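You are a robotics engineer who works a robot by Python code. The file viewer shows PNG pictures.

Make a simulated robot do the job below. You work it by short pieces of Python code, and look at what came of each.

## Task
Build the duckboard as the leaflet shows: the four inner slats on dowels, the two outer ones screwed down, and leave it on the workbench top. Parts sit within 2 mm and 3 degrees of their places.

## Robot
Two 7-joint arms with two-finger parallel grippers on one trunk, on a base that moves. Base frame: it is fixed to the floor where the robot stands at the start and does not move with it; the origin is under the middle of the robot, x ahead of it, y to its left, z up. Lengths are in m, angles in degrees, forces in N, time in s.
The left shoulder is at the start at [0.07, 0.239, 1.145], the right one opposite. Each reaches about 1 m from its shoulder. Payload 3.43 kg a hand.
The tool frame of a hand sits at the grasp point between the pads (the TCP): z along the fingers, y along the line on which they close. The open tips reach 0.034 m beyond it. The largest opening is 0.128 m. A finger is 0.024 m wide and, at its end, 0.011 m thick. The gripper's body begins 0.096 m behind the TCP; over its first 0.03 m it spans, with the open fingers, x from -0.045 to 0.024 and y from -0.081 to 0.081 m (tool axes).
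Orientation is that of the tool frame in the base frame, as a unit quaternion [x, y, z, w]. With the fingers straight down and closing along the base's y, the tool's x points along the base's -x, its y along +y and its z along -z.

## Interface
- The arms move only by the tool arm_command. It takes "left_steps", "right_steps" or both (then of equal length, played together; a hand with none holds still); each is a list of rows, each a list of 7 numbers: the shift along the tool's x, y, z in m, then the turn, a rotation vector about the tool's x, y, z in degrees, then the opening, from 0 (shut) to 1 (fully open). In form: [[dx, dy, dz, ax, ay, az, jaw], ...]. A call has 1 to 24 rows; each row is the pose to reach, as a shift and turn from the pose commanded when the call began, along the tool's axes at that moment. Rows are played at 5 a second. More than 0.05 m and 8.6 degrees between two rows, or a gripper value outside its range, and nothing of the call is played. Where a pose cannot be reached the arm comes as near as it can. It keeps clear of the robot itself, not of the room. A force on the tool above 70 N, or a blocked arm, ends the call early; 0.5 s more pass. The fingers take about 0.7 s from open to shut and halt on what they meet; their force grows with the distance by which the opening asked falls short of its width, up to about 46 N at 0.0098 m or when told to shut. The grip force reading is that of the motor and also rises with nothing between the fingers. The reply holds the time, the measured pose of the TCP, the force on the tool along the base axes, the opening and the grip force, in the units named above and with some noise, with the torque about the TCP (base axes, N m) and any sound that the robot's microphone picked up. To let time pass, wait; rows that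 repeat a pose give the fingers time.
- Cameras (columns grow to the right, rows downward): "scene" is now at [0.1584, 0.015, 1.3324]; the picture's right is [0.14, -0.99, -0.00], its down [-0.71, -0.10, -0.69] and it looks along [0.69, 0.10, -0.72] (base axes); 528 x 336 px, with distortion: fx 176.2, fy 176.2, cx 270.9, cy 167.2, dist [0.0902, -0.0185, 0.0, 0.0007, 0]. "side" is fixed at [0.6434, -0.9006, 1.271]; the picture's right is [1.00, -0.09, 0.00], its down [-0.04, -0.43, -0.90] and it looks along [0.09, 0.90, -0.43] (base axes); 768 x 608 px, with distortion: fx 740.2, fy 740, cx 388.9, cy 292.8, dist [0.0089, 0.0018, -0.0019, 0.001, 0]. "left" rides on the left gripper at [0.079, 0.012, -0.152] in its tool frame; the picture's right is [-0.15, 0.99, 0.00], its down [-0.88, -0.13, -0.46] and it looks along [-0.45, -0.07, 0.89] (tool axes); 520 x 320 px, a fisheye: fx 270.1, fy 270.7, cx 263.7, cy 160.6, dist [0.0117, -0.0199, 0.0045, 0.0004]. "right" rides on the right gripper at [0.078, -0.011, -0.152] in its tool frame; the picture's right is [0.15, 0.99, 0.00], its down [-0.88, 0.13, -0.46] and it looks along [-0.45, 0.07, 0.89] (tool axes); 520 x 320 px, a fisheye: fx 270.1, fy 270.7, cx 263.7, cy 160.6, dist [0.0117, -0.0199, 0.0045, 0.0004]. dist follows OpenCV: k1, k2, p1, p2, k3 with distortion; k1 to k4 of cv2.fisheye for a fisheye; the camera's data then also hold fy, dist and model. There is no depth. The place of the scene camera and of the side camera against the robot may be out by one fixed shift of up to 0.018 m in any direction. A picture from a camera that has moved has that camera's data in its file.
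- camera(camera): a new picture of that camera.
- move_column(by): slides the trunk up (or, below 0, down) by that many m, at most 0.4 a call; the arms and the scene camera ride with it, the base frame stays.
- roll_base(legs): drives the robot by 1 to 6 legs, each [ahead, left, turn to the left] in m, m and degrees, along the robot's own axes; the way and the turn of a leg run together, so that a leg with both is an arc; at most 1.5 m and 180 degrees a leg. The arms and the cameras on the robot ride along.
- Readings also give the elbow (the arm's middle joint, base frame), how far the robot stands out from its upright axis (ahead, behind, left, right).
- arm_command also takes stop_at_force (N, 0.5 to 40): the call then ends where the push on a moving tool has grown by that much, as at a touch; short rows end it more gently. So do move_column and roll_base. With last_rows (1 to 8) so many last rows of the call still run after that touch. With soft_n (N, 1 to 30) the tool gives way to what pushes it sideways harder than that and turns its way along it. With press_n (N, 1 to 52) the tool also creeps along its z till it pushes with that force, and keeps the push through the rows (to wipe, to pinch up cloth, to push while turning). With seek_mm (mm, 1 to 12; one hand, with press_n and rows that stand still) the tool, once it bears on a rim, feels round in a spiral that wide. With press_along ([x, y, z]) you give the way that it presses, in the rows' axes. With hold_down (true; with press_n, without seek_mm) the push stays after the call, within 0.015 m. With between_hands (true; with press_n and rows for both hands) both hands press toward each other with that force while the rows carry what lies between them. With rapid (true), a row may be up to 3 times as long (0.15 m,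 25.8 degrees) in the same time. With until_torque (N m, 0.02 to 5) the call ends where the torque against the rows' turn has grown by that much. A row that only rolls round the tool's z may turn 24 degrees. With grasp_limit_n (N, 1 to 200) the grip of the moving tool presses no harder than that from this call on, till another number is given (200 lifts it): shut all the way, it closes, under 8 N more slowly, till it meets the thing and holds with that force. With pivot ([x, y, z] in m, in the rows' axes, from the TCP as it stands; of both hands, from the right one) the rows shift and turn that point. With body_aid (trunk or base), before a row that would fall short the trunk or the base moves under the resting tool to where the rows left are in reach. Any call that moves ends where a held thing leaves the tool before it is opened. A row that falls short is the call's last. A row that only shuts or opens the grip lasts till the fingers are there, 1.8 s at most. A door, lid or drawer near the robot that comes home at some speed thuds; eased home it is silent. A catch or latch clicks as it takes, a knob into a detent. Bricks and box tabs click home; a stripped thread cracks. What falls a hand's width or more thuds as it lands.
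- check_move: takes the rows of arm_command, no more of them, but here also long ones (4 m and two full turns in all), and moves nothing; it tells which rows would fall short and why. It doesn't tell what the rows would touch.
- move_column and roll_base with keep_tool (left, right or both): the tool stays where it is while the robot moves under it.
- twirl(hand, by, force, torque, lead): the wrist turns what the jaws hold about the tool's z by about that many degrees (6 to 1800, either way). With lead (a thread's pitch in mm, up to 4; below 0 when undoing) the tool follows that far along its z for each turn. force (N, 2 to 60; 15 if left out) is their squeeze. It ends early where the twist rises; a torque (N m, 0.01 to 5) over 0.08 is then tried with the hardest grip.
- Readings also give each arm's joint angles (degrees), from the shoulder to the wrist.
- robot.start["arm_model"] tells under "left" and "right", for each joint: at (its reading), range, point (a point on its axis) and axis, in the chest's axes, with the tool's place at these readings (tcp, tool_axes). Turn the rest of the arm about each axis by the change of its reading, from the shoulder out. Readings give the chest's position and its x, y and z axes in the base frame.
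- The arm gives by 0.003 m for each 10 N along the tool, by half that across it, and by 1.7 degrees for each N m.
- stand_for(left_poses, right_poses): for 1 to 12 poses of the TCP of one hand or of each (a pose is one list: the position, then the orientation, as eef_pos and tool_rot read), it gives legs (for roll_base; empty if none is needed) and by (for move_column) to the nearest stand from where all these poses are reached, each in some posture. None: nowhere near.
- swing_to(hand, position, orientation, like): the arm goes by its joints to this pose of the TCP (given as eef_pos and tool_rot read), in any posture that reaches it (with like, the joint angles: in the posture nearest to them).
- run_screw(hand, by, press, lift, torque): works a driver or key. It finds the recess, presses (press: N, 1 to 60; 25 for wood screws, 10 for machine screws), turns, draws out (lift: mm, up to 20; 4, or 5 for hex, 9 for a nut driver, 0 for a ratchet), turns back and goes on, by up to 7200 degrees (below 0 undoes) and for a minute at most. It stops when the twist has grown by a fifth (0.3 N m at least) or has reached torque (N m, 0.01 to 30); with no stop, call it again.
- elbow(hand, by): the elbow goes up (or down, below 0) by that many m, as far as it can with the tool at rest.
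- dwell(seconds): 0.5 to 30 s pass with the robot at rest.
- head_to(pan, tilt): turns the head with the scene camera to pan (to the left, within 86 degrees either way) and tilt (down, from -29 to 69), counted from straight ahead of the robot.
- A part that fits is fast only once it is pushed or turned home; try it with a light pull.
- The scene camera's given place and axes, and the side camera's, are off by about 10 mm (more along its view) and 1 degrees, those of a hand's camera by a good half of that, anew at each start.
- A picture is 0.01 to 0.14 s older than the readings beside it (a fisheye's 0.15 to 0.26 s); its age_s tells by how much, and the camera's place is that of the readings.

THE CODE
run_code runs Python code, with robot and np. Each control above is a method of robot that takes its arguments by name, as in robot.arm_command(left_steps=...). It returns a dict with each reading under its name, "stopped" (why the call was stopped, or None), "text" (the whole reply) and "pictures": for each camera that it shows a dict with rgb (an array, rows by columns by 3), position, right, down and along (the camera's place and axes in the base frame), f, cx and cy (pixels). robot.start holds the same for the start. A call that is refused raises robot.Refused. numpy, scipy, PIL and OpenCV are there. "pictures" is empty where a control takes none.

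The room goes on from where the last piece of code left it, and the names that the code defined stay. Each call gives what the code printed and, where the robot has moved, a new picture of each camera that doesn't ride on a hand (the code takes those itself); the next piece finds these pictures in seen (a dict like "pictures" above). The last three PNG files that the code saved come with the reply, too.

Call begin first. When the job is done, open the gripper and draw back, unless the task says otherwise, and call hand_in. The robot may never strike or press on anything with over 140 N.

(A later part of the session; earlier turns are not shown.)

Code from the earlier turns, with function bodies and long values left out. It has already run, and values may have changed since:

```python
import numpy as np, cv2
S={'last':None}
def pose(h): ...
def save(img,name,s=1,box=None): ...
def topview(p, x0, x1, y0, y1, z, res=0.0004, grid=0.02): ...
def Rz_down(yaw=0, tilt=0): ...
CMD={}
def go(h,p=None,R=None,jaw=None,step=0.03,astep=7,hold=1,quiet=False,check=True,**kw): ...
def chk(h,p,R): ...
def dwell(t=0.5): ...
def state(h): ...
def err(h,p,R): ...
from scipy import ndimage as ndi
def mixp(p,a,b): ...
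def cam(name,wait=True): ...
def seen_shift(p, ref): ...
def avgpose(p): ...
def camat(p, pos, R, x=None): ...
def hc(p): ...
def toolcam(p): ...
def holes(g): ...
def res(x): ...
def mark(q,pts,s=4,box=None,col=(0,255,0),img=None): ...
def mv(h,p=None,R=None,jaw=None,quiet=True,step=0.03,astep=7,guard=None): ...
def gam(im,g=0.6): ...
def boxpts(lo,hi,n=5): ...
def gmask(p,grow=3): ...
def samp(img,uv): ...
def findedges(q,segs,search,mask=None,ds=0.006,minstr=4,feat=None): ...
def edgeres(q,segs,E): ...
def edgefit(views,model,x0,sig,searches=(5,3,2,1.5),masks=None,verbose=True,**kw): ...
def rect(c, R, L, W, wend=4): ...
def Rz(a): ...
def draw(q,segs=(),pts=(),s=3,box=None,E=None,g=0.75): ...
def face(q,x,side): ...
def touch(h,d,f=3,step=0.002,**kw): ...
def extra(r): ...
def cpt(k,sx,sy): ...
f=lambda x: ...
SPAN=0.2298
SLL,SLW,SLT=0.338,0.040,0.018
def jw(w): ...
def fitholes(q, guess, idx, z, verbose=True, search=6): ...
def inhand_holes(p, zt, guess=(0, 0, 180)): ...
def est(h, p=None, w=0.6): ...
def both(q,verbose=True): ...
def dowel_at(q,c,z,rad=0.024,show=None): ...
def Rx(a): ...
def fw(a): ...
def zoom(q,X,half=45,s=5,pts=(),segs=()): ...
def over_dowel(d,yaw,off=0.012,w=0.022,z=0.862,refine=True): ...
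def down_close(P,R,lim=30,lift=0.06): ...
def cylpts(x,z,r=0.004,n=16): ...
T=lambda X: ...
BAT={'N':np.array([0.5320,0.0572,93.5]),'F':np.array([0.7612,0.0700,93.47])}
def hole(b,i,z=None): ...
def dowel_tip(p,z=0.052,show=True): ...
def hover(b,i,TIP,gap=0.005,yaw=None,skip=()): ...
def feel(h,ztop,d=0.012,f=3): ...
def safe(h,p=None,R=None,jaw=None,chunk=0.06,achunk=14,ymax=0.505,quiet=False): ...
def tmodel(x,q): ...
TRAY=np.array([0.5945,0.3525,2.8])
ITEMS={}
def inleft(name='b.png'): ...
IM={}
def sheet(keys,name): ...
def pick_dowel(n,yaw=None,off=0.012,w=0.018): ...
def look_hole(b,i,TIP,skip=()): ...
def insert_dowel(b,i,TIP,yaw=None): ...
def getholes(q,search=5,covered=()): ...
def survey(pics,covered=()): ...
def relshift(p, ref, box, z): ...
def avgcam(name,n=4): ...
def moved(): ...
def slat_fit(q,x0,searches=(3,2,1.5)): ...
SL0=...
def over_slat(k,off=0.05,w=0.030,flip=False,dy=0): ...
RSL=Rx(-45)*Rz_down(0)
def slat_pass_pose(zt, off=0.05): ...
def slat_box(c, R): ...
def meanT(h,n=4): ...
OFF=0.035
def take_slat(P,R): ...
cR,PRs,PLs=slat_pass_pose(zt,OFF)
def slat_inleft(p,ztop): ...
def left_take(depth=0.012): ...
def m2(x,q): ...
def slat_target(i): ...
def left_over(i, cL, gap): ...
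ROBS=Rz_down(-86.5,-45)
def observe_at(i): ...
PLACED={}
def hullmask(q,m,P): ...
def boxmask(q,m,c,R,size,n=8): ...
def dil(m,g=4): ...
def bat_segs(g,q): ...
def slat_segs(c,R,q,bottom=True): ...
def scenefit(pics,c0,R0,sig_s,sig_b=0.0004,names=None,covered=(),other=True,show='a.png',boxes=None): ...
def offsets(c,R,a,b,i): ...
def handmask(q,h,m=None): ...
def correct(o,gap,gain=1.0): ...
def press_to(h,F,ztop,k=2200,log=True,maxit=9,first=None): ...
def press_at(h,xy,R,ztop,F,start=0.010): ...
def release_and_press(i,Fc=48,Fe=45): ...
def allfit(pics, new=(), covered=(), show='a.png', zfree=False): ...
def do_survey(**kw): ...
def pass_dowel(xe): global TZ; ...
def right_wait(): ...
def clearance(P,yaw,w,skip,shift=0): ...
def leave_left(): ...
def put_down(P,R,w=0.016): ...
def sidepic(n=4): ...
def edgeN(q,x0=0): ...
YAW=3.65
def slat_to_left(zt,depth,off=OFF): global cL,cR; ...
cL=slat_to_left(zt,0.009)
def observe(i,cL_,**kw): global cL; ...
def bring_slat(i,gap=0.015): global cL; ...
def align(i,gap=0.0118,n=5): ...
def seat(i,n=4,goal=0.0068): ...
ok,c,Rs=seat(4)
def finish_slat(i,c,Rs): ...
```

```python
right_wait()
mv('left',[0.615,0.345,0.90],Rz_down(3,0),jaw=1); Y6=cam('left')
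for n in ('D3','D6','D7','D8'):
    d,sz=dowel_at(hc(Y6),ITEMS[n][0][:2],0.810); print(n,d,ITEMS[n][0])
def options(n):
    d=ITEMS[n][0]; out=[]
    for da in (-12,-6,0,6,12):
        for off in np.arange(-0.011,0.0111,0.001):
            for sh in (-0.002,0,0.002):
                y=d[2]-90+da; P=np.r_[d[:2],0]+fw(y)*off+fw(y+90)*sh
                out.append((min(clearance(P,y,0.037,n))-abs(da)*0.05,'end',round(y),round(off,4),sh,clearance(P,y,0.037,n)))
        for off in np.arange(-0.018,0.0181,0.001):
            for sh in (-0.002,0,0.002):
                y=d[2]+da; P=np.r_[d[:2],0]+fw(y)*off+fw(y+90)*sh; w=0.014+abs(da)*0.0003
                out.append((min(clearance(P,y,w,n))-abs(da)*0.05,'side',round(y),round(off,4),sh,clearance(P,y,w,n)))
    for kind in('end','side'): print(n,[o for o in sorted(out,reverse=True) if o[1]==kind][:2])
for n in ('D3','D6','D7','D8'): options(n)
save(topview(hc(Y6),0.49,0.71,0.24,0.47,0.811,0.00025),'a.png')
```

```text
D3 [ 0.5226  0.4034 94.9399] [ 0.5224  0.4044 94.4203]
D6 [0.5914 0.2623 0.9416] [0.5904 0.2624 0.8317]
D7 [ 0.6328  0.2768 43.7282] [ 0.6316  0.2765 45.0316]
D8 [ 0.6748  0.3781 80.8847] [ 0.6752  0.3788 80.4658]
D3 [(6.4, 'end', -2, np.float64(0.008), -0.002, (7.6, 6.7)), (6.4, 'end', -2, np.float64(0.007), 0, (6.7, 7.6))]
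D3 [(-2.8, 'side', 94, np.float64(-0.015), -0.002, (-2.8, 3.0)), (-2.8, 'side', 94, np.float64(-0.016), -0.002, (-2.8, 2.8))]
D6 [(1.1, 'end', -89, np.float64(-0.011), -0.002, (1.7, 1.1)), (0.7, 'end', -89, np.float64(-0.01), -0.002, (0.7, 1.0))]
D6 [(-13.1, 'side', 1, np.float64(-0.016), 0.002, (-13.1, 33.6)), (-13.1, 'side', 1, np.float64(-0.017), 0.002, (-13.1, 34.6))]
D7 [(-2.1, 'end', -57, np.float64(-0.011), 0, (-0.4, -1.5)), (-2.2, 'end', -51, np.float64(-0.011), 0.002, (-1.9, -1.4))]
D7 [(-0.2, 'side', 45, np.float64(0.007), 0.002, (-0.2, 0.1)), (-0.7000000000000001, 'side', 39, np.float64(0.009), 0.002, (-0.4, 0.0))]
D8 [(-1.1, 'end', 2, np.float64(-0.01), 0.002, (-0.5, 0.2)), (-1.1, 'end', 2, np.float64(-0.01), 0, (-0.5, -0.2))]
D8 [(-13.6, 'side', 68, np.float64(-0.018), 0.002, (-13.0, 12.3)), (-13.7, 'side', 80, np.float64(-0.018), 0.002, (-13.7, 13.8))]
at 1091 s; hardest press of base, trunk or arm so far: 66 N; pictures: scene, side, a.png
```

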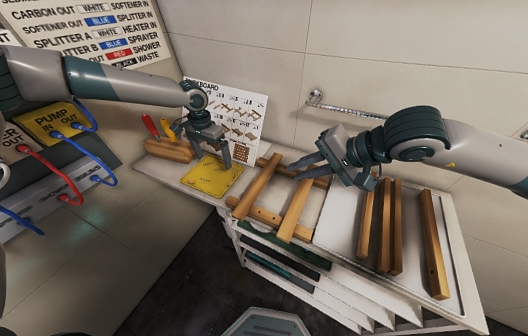

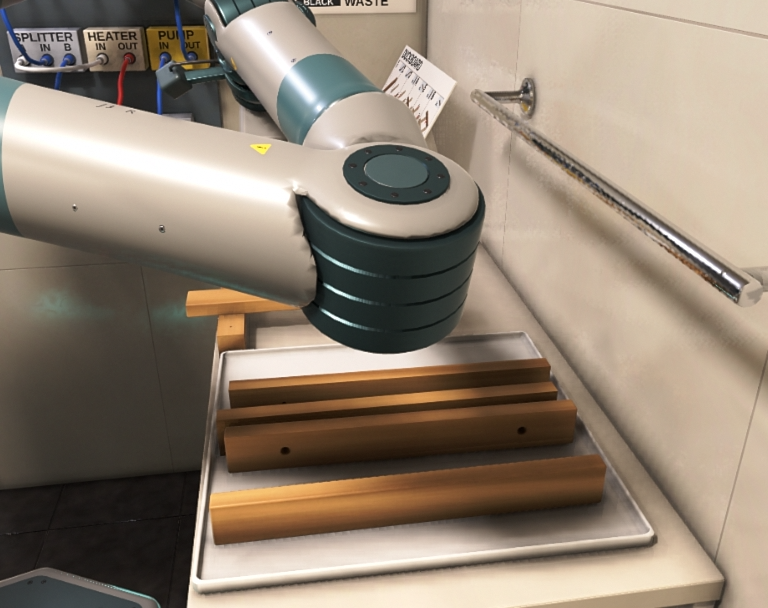

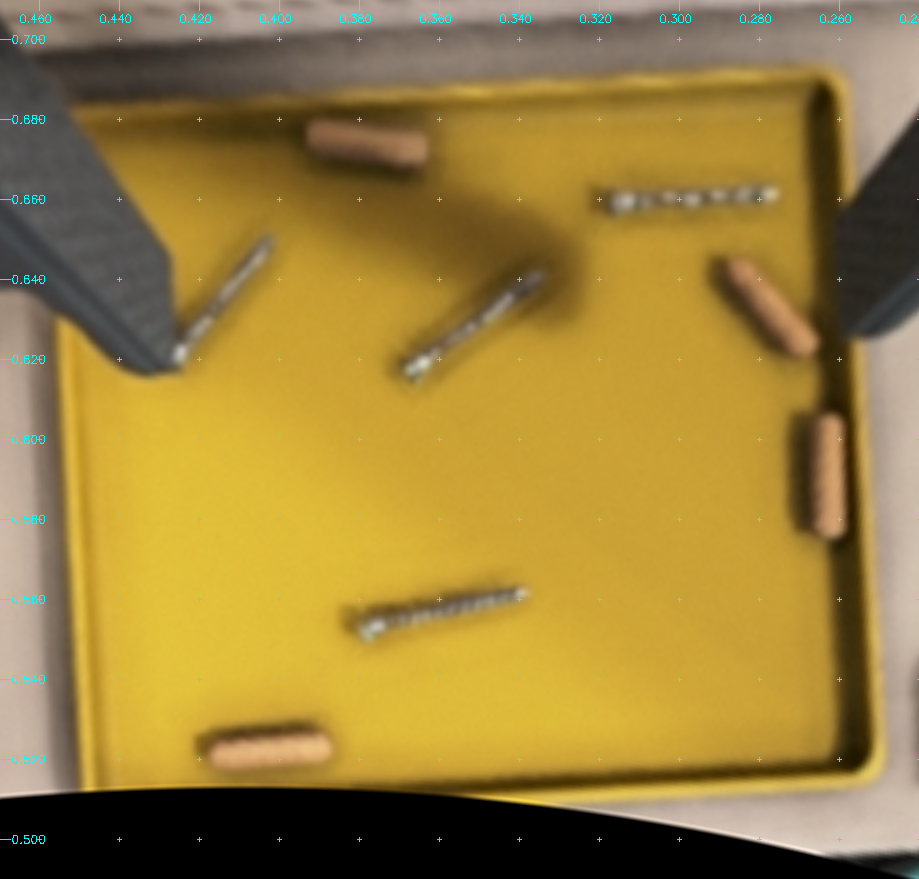

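```python
def screw_at(q,c,ang,z=0.8085,show=None,rad=0.03):
    res=0.0002; n=int(2*rad/res)
    im=topview(q,c[0]-rad,c[0]+rad,c[1]-rad,c[1]+rad,z,res,0).astype(float); I=im
    f=ndi.gaussian_filter(im[...,2]/(im[...,1]+15),2)
    rr,cc=np.mgrid[:f.shape[0],:f.shape[1]]; P=np.stack([c[0]+rad-(rr+.5)*res,c[1]+rad-(cc+.5)*res],-1)
    d=fw(ang)[:2]; nrm=np.array([-d[1],d[0]]); u=(P-c[:2])@d; v=(P-c[:2])@nrm
    band=(np.abs(v)<0.008)&(np.abs(u)<0.028); bg=np.median(f[band&(np.abs(v)>0.005)]); mx=np.percentile(f[band],95)
    m=(f>bg+(mx-bg)*0.45)&band; lab,k=ndi.label(m); j=np.argmax(ndi.sum(m,lab,range(1,k+1)))+1; m=lab==j
    X=P[m]; mu=X.mean(0); w,V=np.linalg.eigh(np.cov(X.T)); e=V[:,1]*np.sign(V[:,1]@d); t=(X-mu)@e
    head=mu+e*t.min(); tip=mu+e*t.max()
    if show is not None:
        I=im.astype(np.uint8).copy(); cn,_=cv2.findContours(m.astype(np.uint8),0,1); cv2.drawContours(I,cn,-1,(0,255,0),1); show.append(I)
    return head,tip,np.degrees(np.arctan2(e[1],e[0]))
sh=[]
for n in ('S1','S2','S4'):
    d=ITEMS[n][0]; h,t,a=screw_at(hc(Y6),d[:2],d[2],show=sh); print(n,h,t,a,np.linalg.norm(h-t))
save(np.hstack([s[:299,:299] for s in sh]),'b.png')
P=np.r_[h,0]+fw(a)*0.0105+fw(a+90)*-0.001; print(P,clearance(P,a,0.014,'S4'))
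mv('left',[0.62,0.33,0.92],Rz_down(-45),jaw=jw(0.014)); mv('left',[P[0],P[1],0.885],Rz_down(a)); mv('left',[P[0],P[1],0.86],guard=False); state('left')
q=est('left',w=1.0); print(q['P'])
save(zoom(q,np.r_[h,0.81],half=45,s=6,pts=[np.r_[h,0.81],np.r_[t,0.808]],segs=rect(np.array([TRAY[0],TRAY[1],0.814]),Rz(TRAY[2]),0.167,0.187)),'a.png')
```

```text
S1 [0.5526 0.3808] [0.5624 0.3378] -77.1507956181685 0.04419156124901995
S2 [0.617  0.3689] [0.6428 0.3339] -53.59133074367658 0.043523741836247756
S4 [0.6605 0.3177] [0.663  0.2744] -86.68652341229419 0.04333585621664273
[0.6601 0.3071 0.    ] (1.1, 6.1)
left elbow [0.3661, 0.4373, 1.2177] q [99.7, 35.7, -117.3, 91.1, 97.5, -68.1, -56.3] chest [0.1401, -0.1551, 1.1702] base [0.1345, -0.1576, 21.5]
[0.6577 0.3064 0.8586]
at 1100 s; hardest press of base, trunk or arm so far: 66 N; pictures: scene, side, b.png, a.png
```

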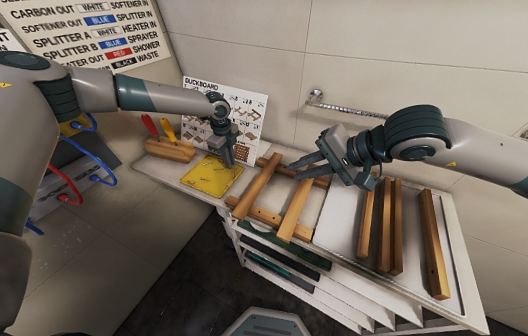

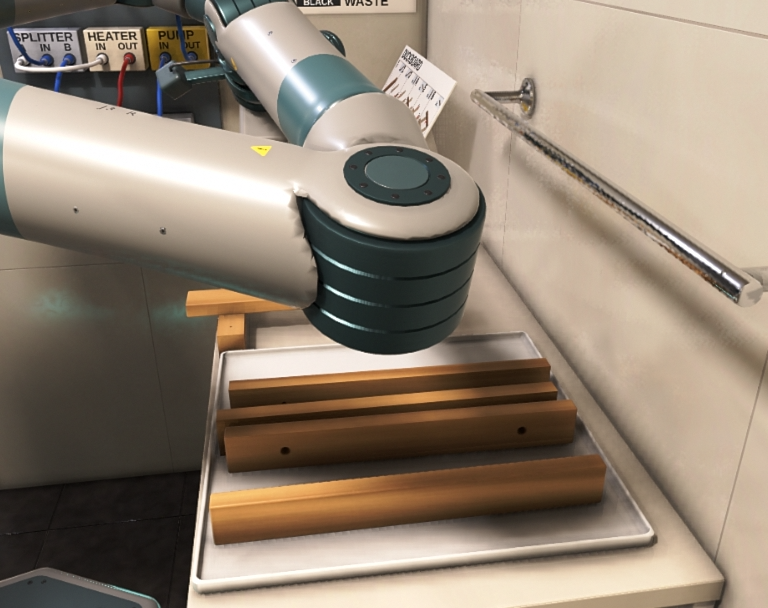

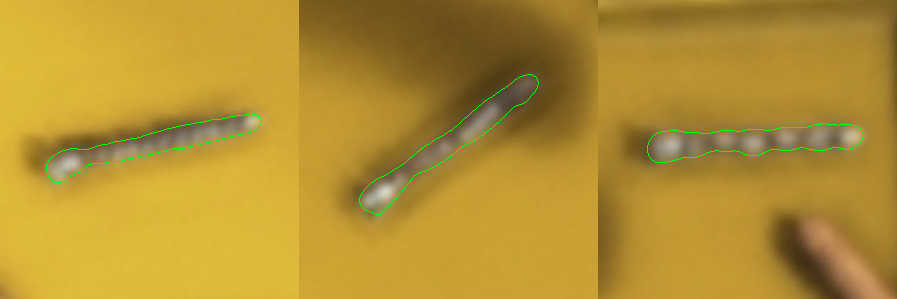

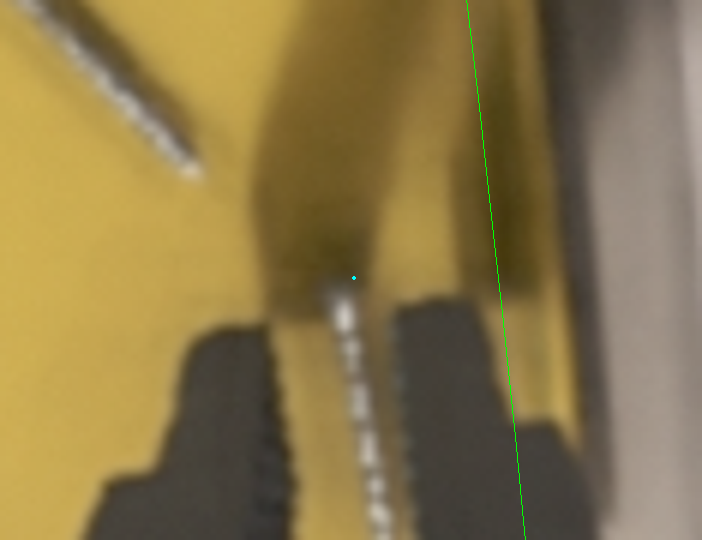

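```python
TRAY=np.array([0.5963,0.3525,2.8])
def clearance(P,yaw,w,skip,shift=0):
    pts=np.array([[u,s*(w/2+v)+shift] for u in np.linspace(-0.012,0.012,7) for v in np.linspace(0,0.012,4) for s in(-1,1)])
    W=P[:2]+Rz(yaw).apply(np.c_[pts,np.zeros(len(pts))])[:,:2]
    L=Rz(-TRAY[2]).apply(np.c_[W-TRAY[:2],np.zeros(len(W))])
    cw=min((0.0853-np.abs(L[:,0])).min(),(0.0945-np.abs(L[:,1])).min()); co=1
    for n,(d,hl,rad) in ITEMS.items():
        if n==skip: continue
        l=Rz(-d[2]).apply(np.c_[W-d[:2],np.zeros(len(W))]); co=min(co,(np.hypot(np.maximum(np.abs(l[:,0])-hl+rad,0),l[:,1])-rad).min())
    return float(round(cw*1000,1)),float(round(co*1000,1))
down_close(np.array([0.6592,0.3065,0]),Rz_down(a),lim=20,lift=0.018)
q=hc(cam('left')); IM['a']=zoom(q,q['P']+[0,0,-0.03],half=50,s=4)
put_down(np.array([0.587,0.392,0]),Rz_down(-80))
q=hc(cam('left')); IM['b']=zoom(q,q['P']+[0,0,-0.05],half=50,s=4); sheet(['a','b'],'b.png')
ITEMS['S4']=(np.array([0.589,0.381,-80]),0.022,0.004)
mv('left',[0.60,0.36,0.90]); mv('left',[0.62,0.32,0.90],Rz_down(0))
d=ITEMS['D7'][0]; print([(o,clearance(np.r_[d[:2],0]+fw(d[2])*o,d[2],0.016,'D7')) for o in(0.010,0.012,0.014)])
xe=pick_dowel('D7',off=0.013,w=0.016)
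TIP=pass_dowel(xe)
```

```text
>> stopped in row 6 (left hand): force
floor at 0.8402 True
left t=1104.4 pos [0.6609 0.3069 0.8402] F [-0.3, -0.1, -0.7] T [0.02, -0.01, -0.02] w 0.0061 g 38.7 stopped: None
left t=1105.4 pos [0.6609 0.3079 0.8575] F [0.2, 0.0, 0.2] T [0.04, -0.01, 0.01] w 0.0061 g 38.1 stopped: None
  >> stopped in row 6 (left hand): force
down at 0.84
elbow raised [0.3006, 0.4653, 1.2696]
[(0.01, (0.7, 25.2)), (0.012, (2.1, 25.6)), (0.014, (3.4, 24.0))]
dowel [ 0.6329  0.2781 41.851 ] [0.0307 0.0088] hand [0.6404 0.2846 0.862 ]
clear (3.5, 23.2)
  >> stopped in row 6 (left hand): force
floor at 0.8396 True
left t=1132.1 pos [0.6426 0.2882 0.8407] F [0.0, -0.9, -0.2] T [-0.01, 0.01, -0.03] w 0.0065 g 40.0 stopped: None
left t=1133.6 pos [0.6416 0.2867 0.901 ] F [-0.3, 0.6, -0.5] T [-0.02, -0.01, 0.04] w 0.0065 g 24.7 stopped: None
free end at x=0.0275 width 0.0065
right t=1147.3 pos [0.5992 0.0568 0.9564] F [0.2, 2.0, 3.7] T [0.18, 0.01, 0.02] w 0.0063 g 46.0 stopped: None
tip [-0.0011  0.0005  0.0518]
at 1150 s; hardest press of base, trunk or arm so far: 66 N; pictures: scene, side, a.png, b.png
```

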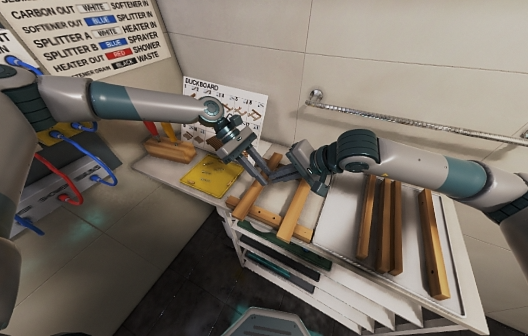

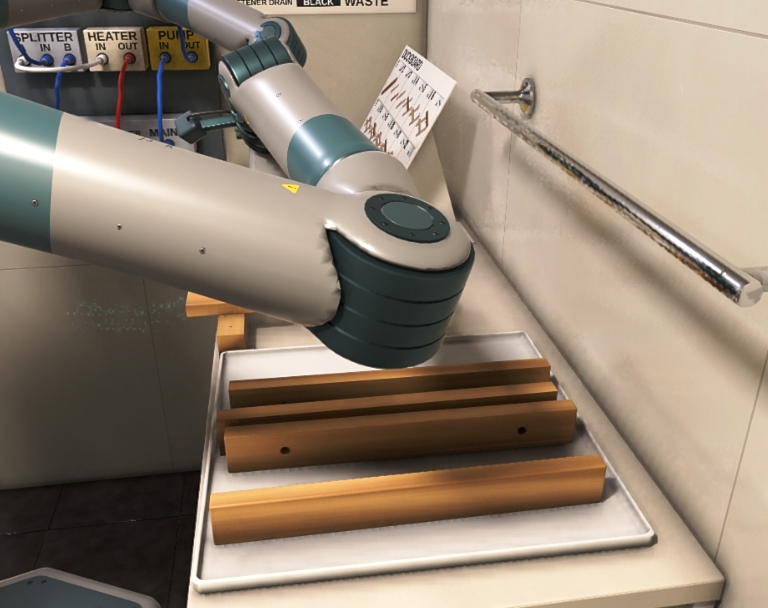

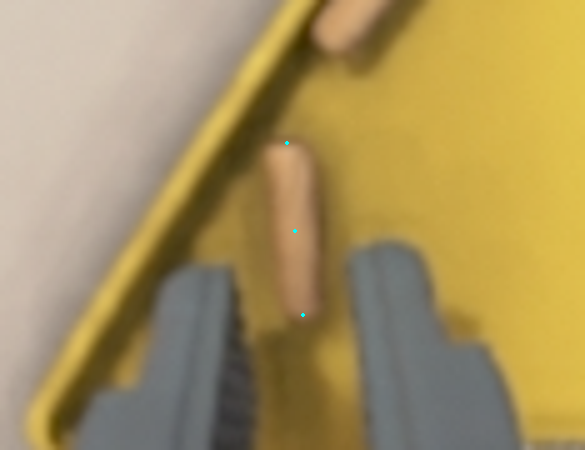

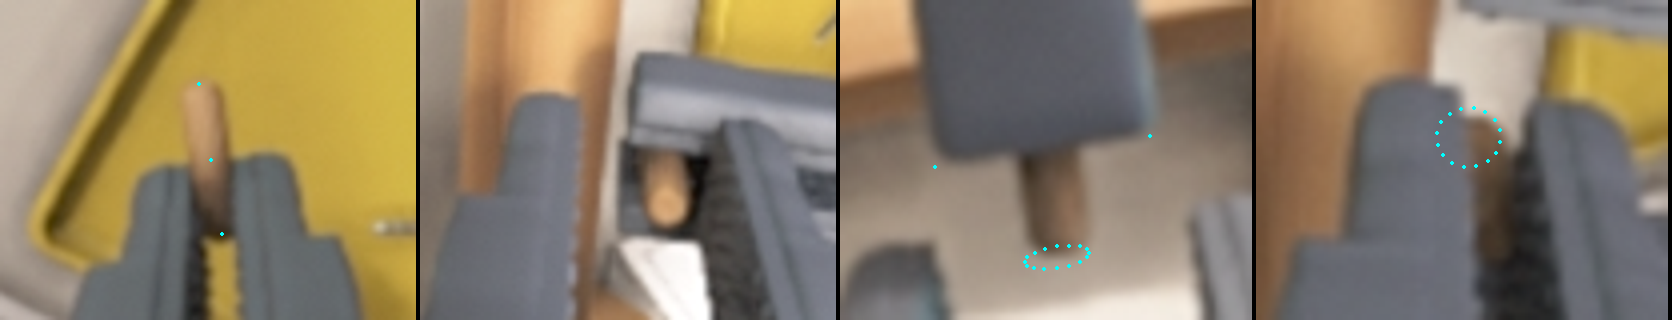

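```python
TIP=dowel_tip(cam('right'),z=0.050); print(TIP)
leave_left()
insert_dowel('N',2,TIP)
```

```text
[-0.0006  0.0005  0.05  ]
elbow raised [0.3165, 0.4567, 1.2694]
holes [0, 3, 5] pose [ 0.5291  0.0556 93.5104] scale 1.0012 res mm 0.33
hole-tip mm [-0.6522 -1.8041 -6.1986]
holes [0, 3, 5] pose [ 0.5296  0.056  93.5656] scale 1.0045 res mm 0.13
hole-tip mm [-0.6457  1.0215 -2.9895]
holes [0, 3, 5] pose [ 0.5297  0.0556 93.549 ] scale 0.9998 res mm 0.17
hole-tip mm [ 0.386  -0.1624 -2.3626]
  >> stopped in row 6 (right hand): force
depth at 5 N 4.8
  depth 5.7 [-1.24, 0.26, 8.87]
  depth 8.1 [-0.89, -1.13, 15.29]
  depth 10.8 [1.22, -0.39, 21.11]
  >> stopped in row 6 (right hand): force
felt 19.0 mm True
   stands 17.8 [-1.05 -5.05 22.21]
   stands 14.3 [-1.4  -1.83 33.48]
   stands 10.2 [-2.55 -3.73 41.99]
   stands 7.6 [-2.15 -1.79 51.7 ]
  >> stopped in row 6 (right hand): force
felt 10.2 mm True
holes [0, 3, 5] pose [ 0.529   0.056  93.5681] scale 0.9978 res mm 0.22
at 1191 s; hardest press of base, trunk or arm so far: 66 N; pictures: scene, side, c.png
```

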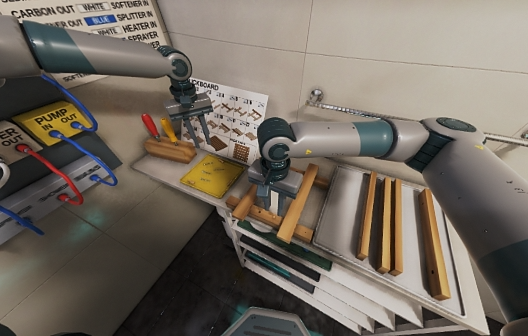

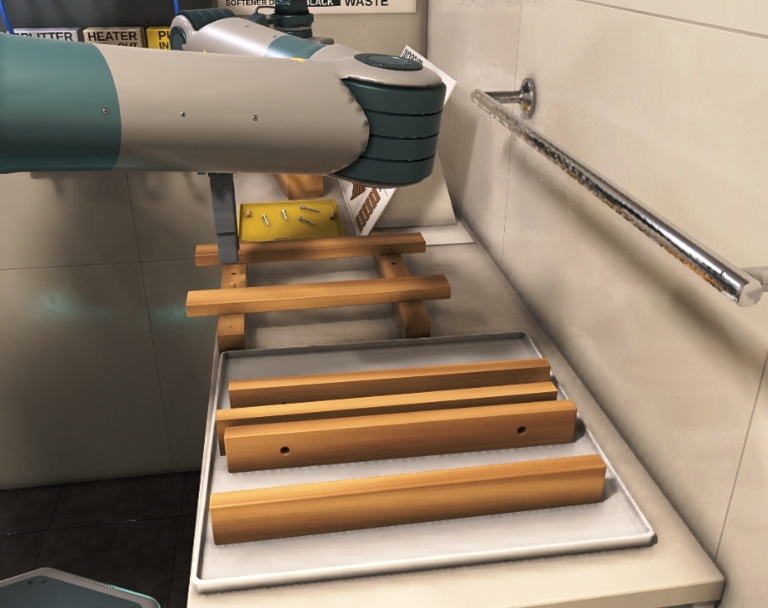

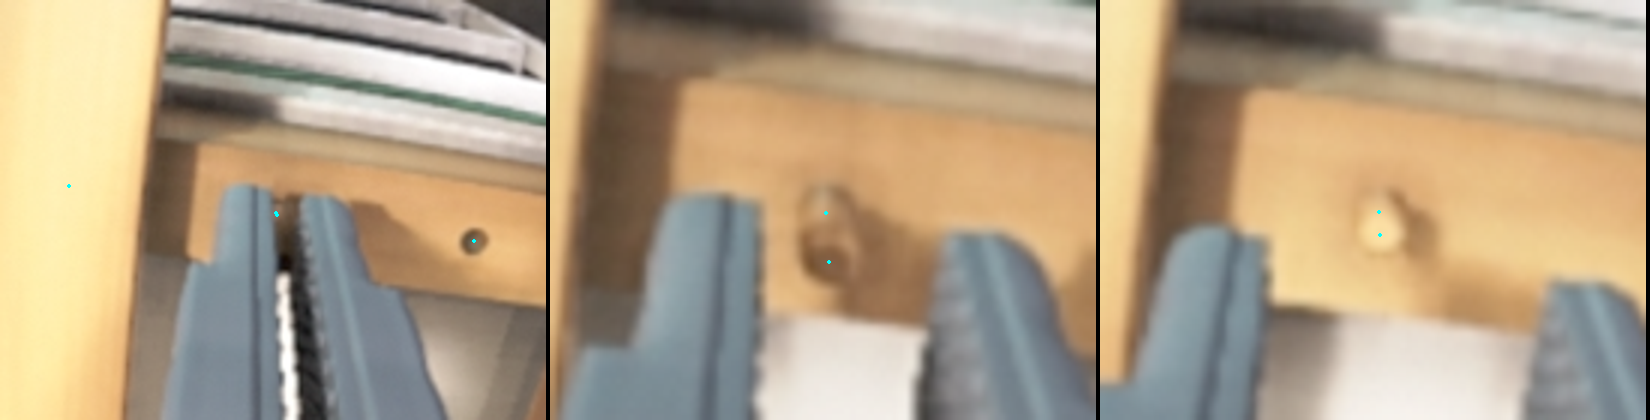

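```python
right_wait()
def relocate_end(n,yaw,off,sh=0,w=0.038,dest=np.array([0.607,0.308,0]),dang=60,refine=True):
    d=ITEMS[n][0]; P=np.r_[d[:2],0.86]+fw(yaw)*off+fw(yaw+90)*sh
    mv('left',[P[0],P[1],0.89],Rz_down(yaw),jaw=jw(w)); mv('left',P,guard=False)
    q=est('left',w=1.0)
    if refine: d,sz=dowel_at(q,d[:2],0.810); print(n,d,sz)
    P=np.r_[d[:2],0.86]+fw(yaw)*off+fw(yaw+90)*sh; print('clear',clearance(P,yaw,w,n))
    IM['a']=zoom(q,np.r_[d[:2],0.81],half=50,s=4,pts=[np.r_[d[:2],0.81]+fw(d[2])*t for t in(-0.015,0,0.015)],segs=rect(np.array([TRAY[0],TRAY[1],0.814]),Rz(TRAY[2]),0.1706,0.189)); sheet(['a'],'c.png')
    r=down_close(P,Rz_down(yaw),lim=15,lift=0.018)
    q=hc(cam('left')); IM['b']=zoom(q,q['P']+[0,0,-0.03],half=50,s=4); sheet(['a','b'],'c.png')
    assert 0.026<r['left_width']<0.033
    y2=yaw+((dang-90-yaw+90)%180-90); P2=dest+fw(y2)*off; print('dest clear',clearance(P2,y2,w,n))
    put_down(P2,Rz_down(y2),w=0.038)
    ITEMS[n]=(np.r_[dest[:2],dang],0.015,0.004)
    q=hc(cam('left')); IM['c']=zoom(q,dest+[0,0,0.81],half=50,s=4); sheet(['a','b','c'],'c.png')
    d,sz=dowel_at(q,dest[:2],0.810); print('now',d,sz); ITEMS[n]=(d,0.015,0.004)
mv('left',[0.60,0.36,0.92],Rz_down(3),jaw=1); Y7=cam('left'); sh=[]
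for n in ('S1','S2','S4'):
    d=ITEMS[n][0]; h,t,a=screw_at(hc(Y7),d[:2],d[2],show=sh); print(n,h,t,a); ITEMS[n]=(np.r_[(h+t)/2,a],0.022,0.004)
relocate_end('D3',4.9,0.005)
```

```text
elbow raised [0.3058, 0.4484, 1.3106]
S1 [0.5525 0.3794] [0.5621 0.3366] -77.44242123921754
S2 [0.6167 0.3686] [0.6421 0.3338] -53.93313484459934
S4 [0.5858 0.4035] [0.5935 0.3601] -79.9136437269399
elbow raised [0.2741, 0.4681, 1.3021]
D3 [ 0.5213  0.4027 95.6993] [0.029  0.0086]
clear (4.7, 8.7)
  >> stopped in row 6 (left hand): force
floor at 0.8396 True
left t=1211.1 pos [0.5253 0.4028 0.8398] F [0.5, -0.2, 0.3] T [-0.01, 0.01, 0.01] w 0.0295 g 13.5 stopped: None
left t=1212.0 pos [0.5257 0.4012 0.8572] F [-0.6, 0.0, 0.3] T [0.01, -0.05, 0.0] w 0.0295 g 13.2 stopped: None
dest clear (14.3, 6.4)
  >> stopped in row 6 (left hand): force
down at 0.8396
now [ 0.6075  0.3071 59.0594] [0.0285 0.0081]
at 1221 s; hardest press of base, trunk or arm so far: 66 N; pictures: scene, side, c.png
```

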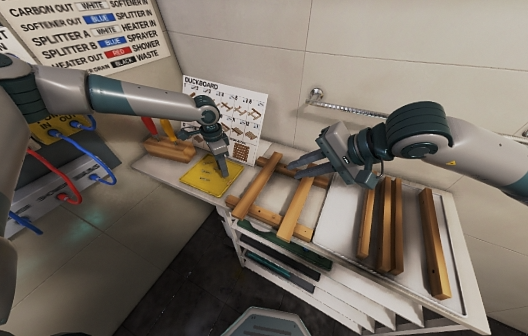

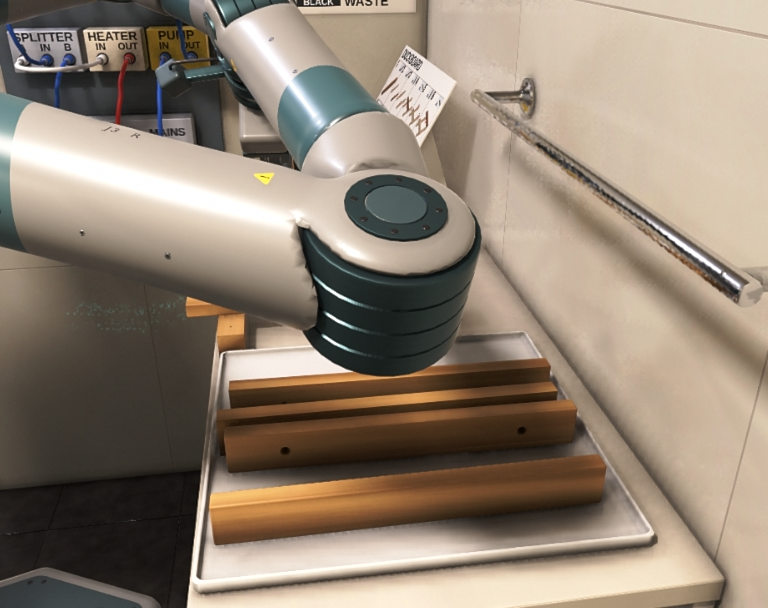

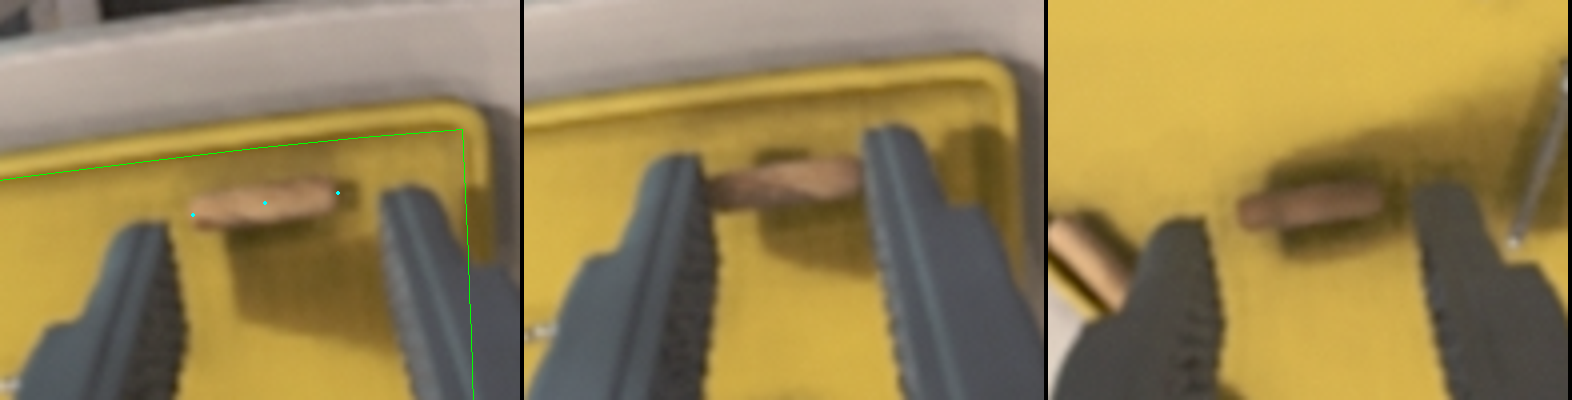

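```python
xe=pick_dowel('D3',off=0.013,w=0.016)
TIP=pass_dowel(xe)
```

```text
dowel [ 0.6076  0.3085 59.7309] [0.0303 0.009 ] hand [0.6144 0.3195 0.8623]
clear (39.9, 11.7)
  >> stopped in row 6 (left hand): force
floor at 0.8396 True
left t=1233.2 pos [0.6153 0.3179 0.8402] F [0.3, 0.4, 0.0] T [-0.02, -0.01, 0.05] w 0.0062 g 36.9 stopped: None
left t=1234.7 pos [0.6137 0.3192 0.9011] F [0.3, -0.4, 0.4] T [-0.02, -0.01, -0.01] w 0.0062 g 35.7 stopped: None
free end at x=0.0272 width 0.0062
right t=1248.3 pos [0.6003 0.0552 0.9576] F [-0.1, 2.0, 2.9] T [0.2, 0.01, 0.01] w 0.0061 g 46.1 stopped: None
tip [-0.0009  0.0005  0.0518]
at 1252 s; hardest press of base, trunk or arm so far: 66 N; pictures: scene, side, a.png, b.png
```

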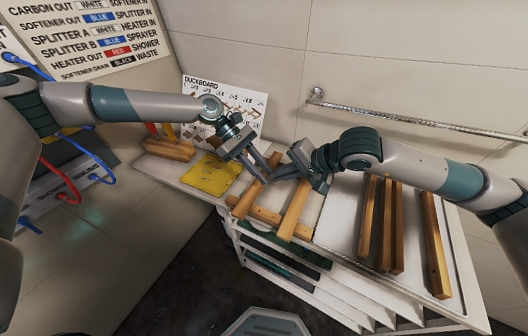

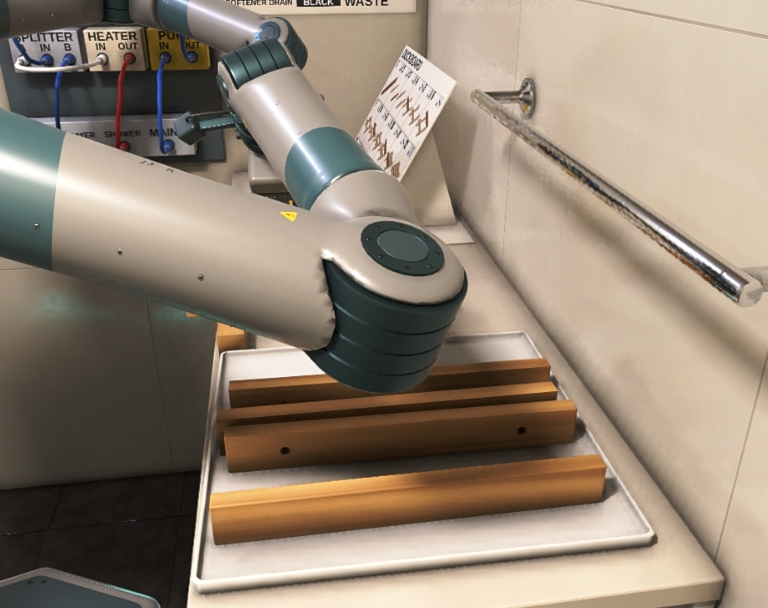

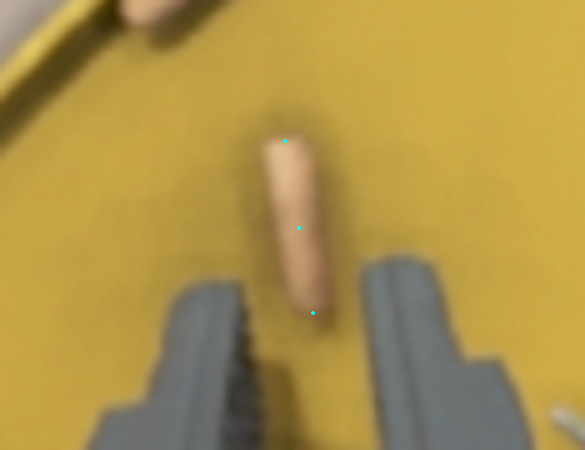

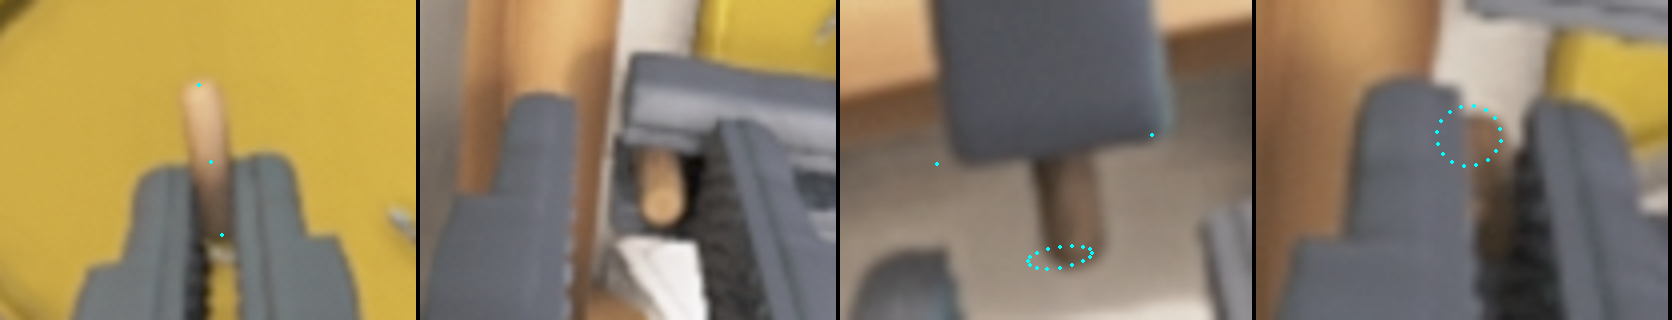

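```python
TIP=dowel_tip(cam('right'),z=0.0513)
leave_left()
insert_dowel('F',2,TIP)
mv('right',[0.70,0.0,0.97],Rz_down(0)); mv('right',[0.68,-0.30,0.98],Rz_down(-90)); state('right')
print(chk('right',[0.69,-0.40,0.9],Rz_down(-176.8)))
```

```text
elbow raised [0.3136, 0.462, 1.2535]
holes [0, 3, 5] pose [ 0.7595  0.0704 93.5401] scale 1.0042 res mm 0.04
hole-tip mm [-0.3651 -0.0306 -7.9385]
holes [0, 3, 5] pose [ 0.7592  0.0703 93.5476] scale 1.0015 res mm 0.11
hole-tip mm [-0.3833  0.675  -1.9069]
  >> stopped in row 6 (right hand): force
depth at 5 N 5.0
  depth 6.5 [2.94, -0.78, 7.86]
  depth 9.1 [1.2, -3.49, 13.81]
  depth 10.9 [3.16, -3.12, 19.51]
  >> stopped in row 6 (right hand): force
felt 20.4 mm True
   stands 19.1 [ 1.16 -2.76 19.61]
   stands 15.9 [-0.96 -2.84 29.71]
   stands 10.9 [-1.54 -4.52 39.51]
   stands 9.0 [ 0.1  -3.2  46.26]
   stands 9.0 [-1.15 -2.43 52.02]
  >> stopped in row 6 (right hand): force
felt 10.4 mm True
holes [0, 3, 5] pose [ 0.7581  0.0693 93.5697] scale 0.9974 res mm 0.08
right elbow [0.6172, -0.6324, 1.1543] q [83.9, 66.0, -73.4, 129.6, -84.9, 99.9, -4.7] chest [0.1402, -0.1556, 1.1693] base [0.1345, -0.1576, 21.5]
every row is in reach
at 1297 s; hardest press of base, trunk or arm so far: 66 N; pictures: scene, side, c.png
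```

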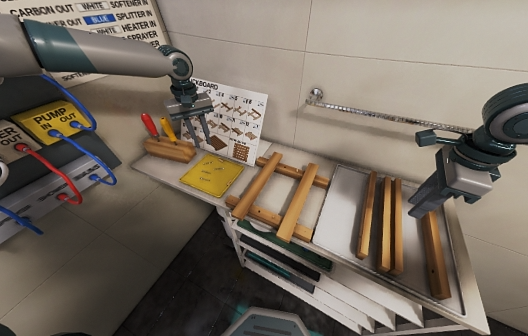

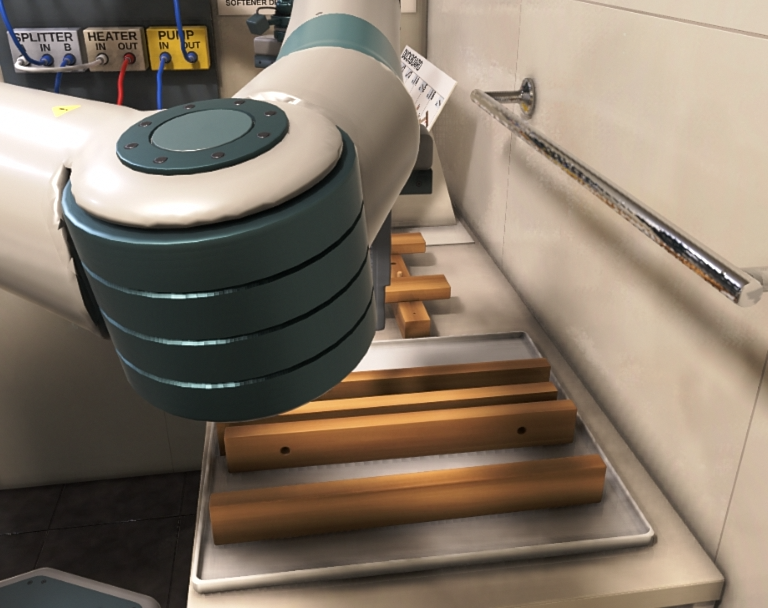

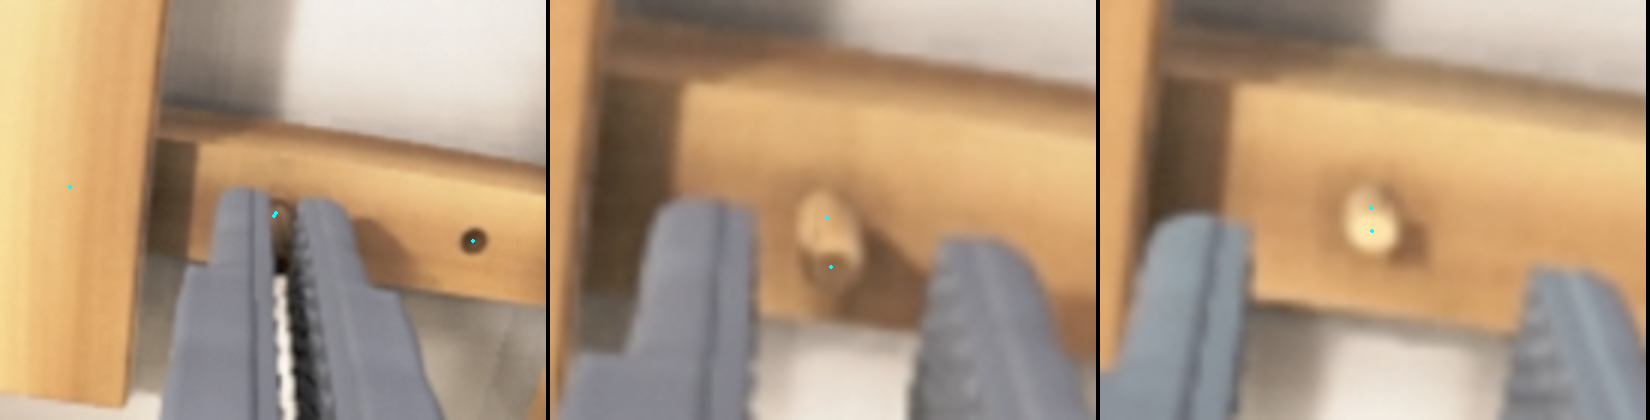

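```python
BAT['N']=np.array([0.5294,0.0559,93.566]); BAT['F']=np.array([0.7588,0.0699,93.511]); YAW=3.53
def turn_round():
    mv('right',[0.66,-0.27,0.92],step=0.012)
    mv('right',R=Rz_down(-88),astep=4); assert S['last']['right_width']>0.015
    mv('right',R=Rz_down(0),astep=4); assert S['last']['right_width']>0.015
SL0[5]=[0.7228,-0.3998,3.22]
P,R=over_slat(5,off=-OFF,flip=True)
zt=take_slat(P,R)
turn_round()
cL=slat_to_left(zt,0.0085)
```

```text
edgefit n 75 med px 0.37
slat [ 0.7228 -0.3997  3.2051] [0.002  0.0001 0.0545]
hand [ 0.6877 -0.4008  0.8922]
right t=1304.1 pos [ 0.6894 -0.4036  0.8507] F [-0.4, -0.2, -0.6] T [0.01, -0.01, -0.01] w 0.031 g 0.0 stopped: None
right t=1305.7 pos [ 0.6895 -0.4034  0.8506] F [1.0, -0.5, 0.2] T [-0.01, -0.06, 0.13] w 0.0175 g 46.3 stopped: None
load [-0.16, -0.03, -1.97] [0.0, 0.07, 0.0] 0.0175
load [-0.15, 0.15, -1.3] [0.0, 0.05, -0.02] 0.0175
load [-0.03, 0.22, -1.62] [0.0, 0.07, 0.01] 0.0175
  >> stopped in row 9 (left hand): force
Traceback (most recent call last):
  File "code96", line 11, in <module>
    cL=slat_to_left(zt,0.0085)
  File "code85", line 15, in slat_to_left
    cL=left_take(depth)
  File "code66", line 10, in left_take
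    if r['stopped']: raise RuntimeError('met something')
                     ^^^^^^^^^^^^^^^^^^^^^^^^^^^^^^^^^^^
RuntimeError: met something
at 1344 s; hardest press of base, trunk or arm so far: 66 N; pictures: scene, side, a.png
```

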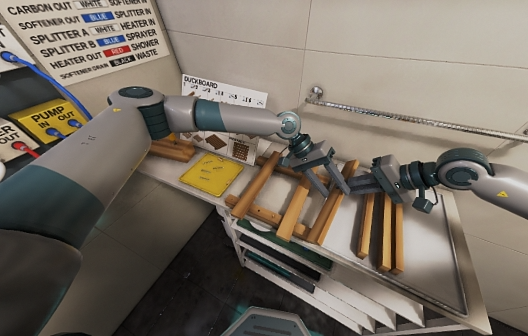

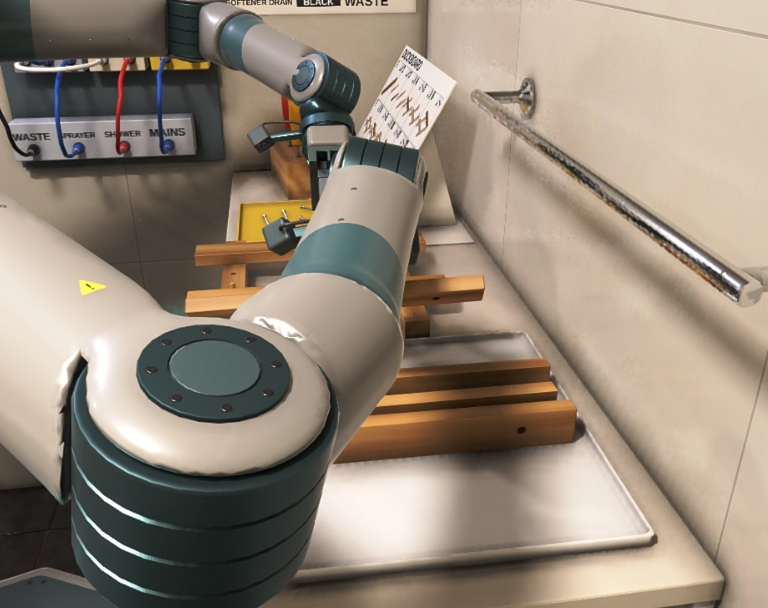

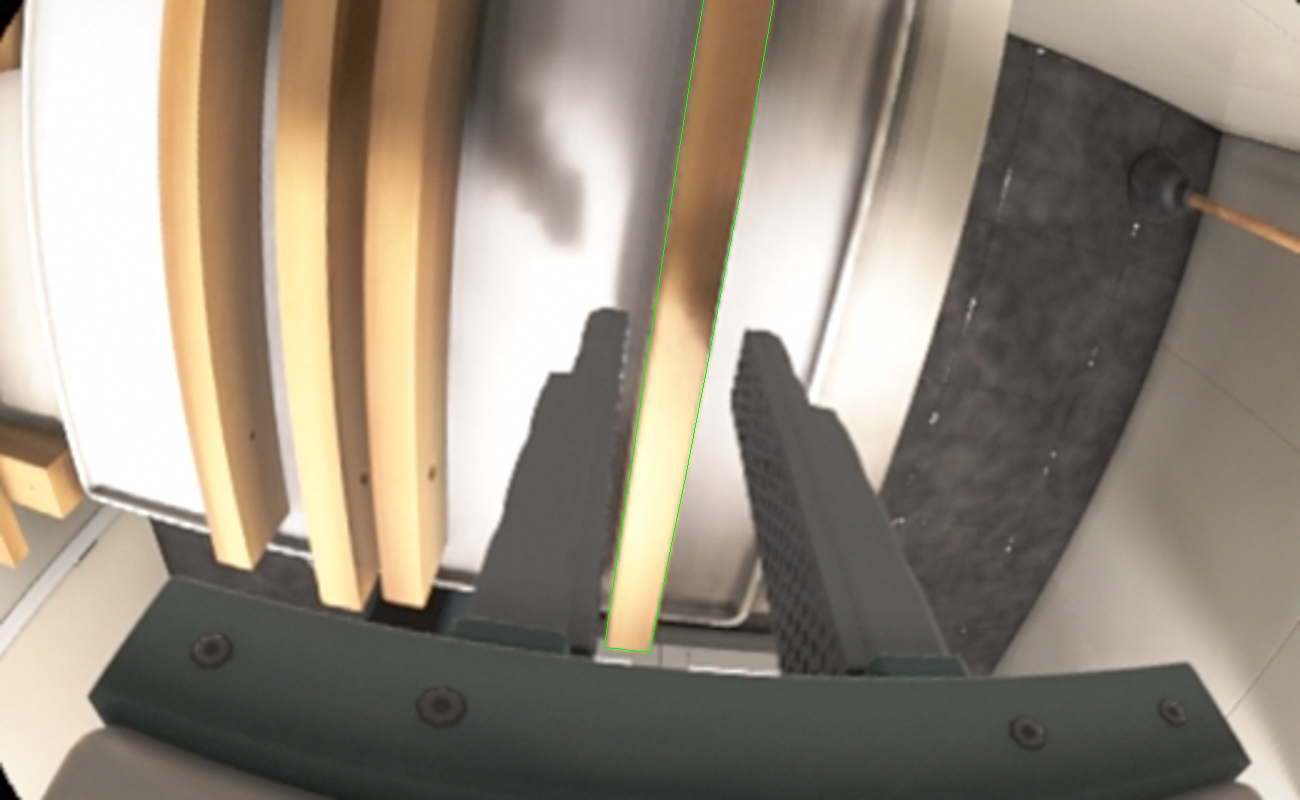

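```python
import inspect
r=dwell(); print(r['text'])
pl=cam('left'); pr=cam('right')
from PIL import Image
im=np.vstack([pl['rgb'],pr['rgb']]); Image.fromarray(im).resize((1040,1280)).save('a.png')
print(pose('left'),pose('right'),CMD['left'][0],CMD['right'][0],cR)
cs=CMD['right'][0]+CMD['right'][1].apply(cR); cLL=np.array([0,0,0.034-0.0085+SLT/2]); print('goal',cs-RSL.apply(cLL))
Image.fromarray(cam('side')['rgb']).save('b.png')
```

```text
clock: 1344.8
left_eef_pos: [0.6661, -0.1025, 0.924]
left_tool_rot: [0.001, 0.924, -0.383, -0.001]
left_wrist_force: [0.0, 1.1, 0.9]
left_mean force: [0.51, 0.21, 1.19]
left_wrist_torque: [-0.04, -0.02, 0.01]
left_width: 0.0603
left_gripper_force: 0.1
left_joint angles: [87.9, 17.4, -97.9, 98.3, 116.8, -45.2, 45.0]
left_elbow: [0.4674, 0.3371, 1.1429]
right_eef_pos: [0.701, -0.1488, 0.9112]
right_tool_rot: [-0.001, 0.926, 0.379, 0.0]
right_wrist_force: [-0.2, -0.4, -2.2]
right_mean force: [-0.39, -0.45, -3.07]
right_wrist_torque: [-0.08, -0.11, -0.03]
right_width: 0.0172
right_gripper_force: 45.3
right_joint angles: [58.0, 65.4, -64.6, 125.4, -92.4, 50.6, -105.3]
right_elbow: [0.5946, -0.6392, 1.065]
trunk travel left (down, up): [-0.643, 0.297]
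robot x, y, heading: [0.1345, -0.1576, 21.5]
stands out: [0.636, 0.299, 0.401, 0.698]
chest position: [0.1407, -0.156, 1.1623]
chest axes: [[0.9294, 0.3691, -0.0041], [-0.3691, 0.9294, 0.0014], [0.0043, 0.0002, 1.0]]
head pan, tilt: [8.0, 46.1]
hardest press of base, trunk or arm so far: 66 N
stops so far: 1
(array([ 0.6661, -0.1024,  0.9239]), Rotation.from_matrix(array([[-1.    ,  0.0011, -0.0026],
                            [ 0.0026,  0.7068, -0.7075],
                            [ 0.0011, -0.7075, -0.7068]]))) (array([ 0.701 , -0.1489,  0.9112]), Rotation.from_matrix(array([[-1.    , -0.0018, -0.0008],
                            [-0.0018,  0.713 ,  0.7011],
                            [-0.0008,  0.7011, -0.713 ]]))) [ 0.666  -0.1025  0.924 ] [ 0.7014 -0.1479  0.9119] [0.035  0.     0.0247]
goal [ 0.6664 -0.1061  0.9189]
at 1346 s; hardest press of base, trunk or arm so far: 66 N; pictures: scene, side, a.png, b.png
```

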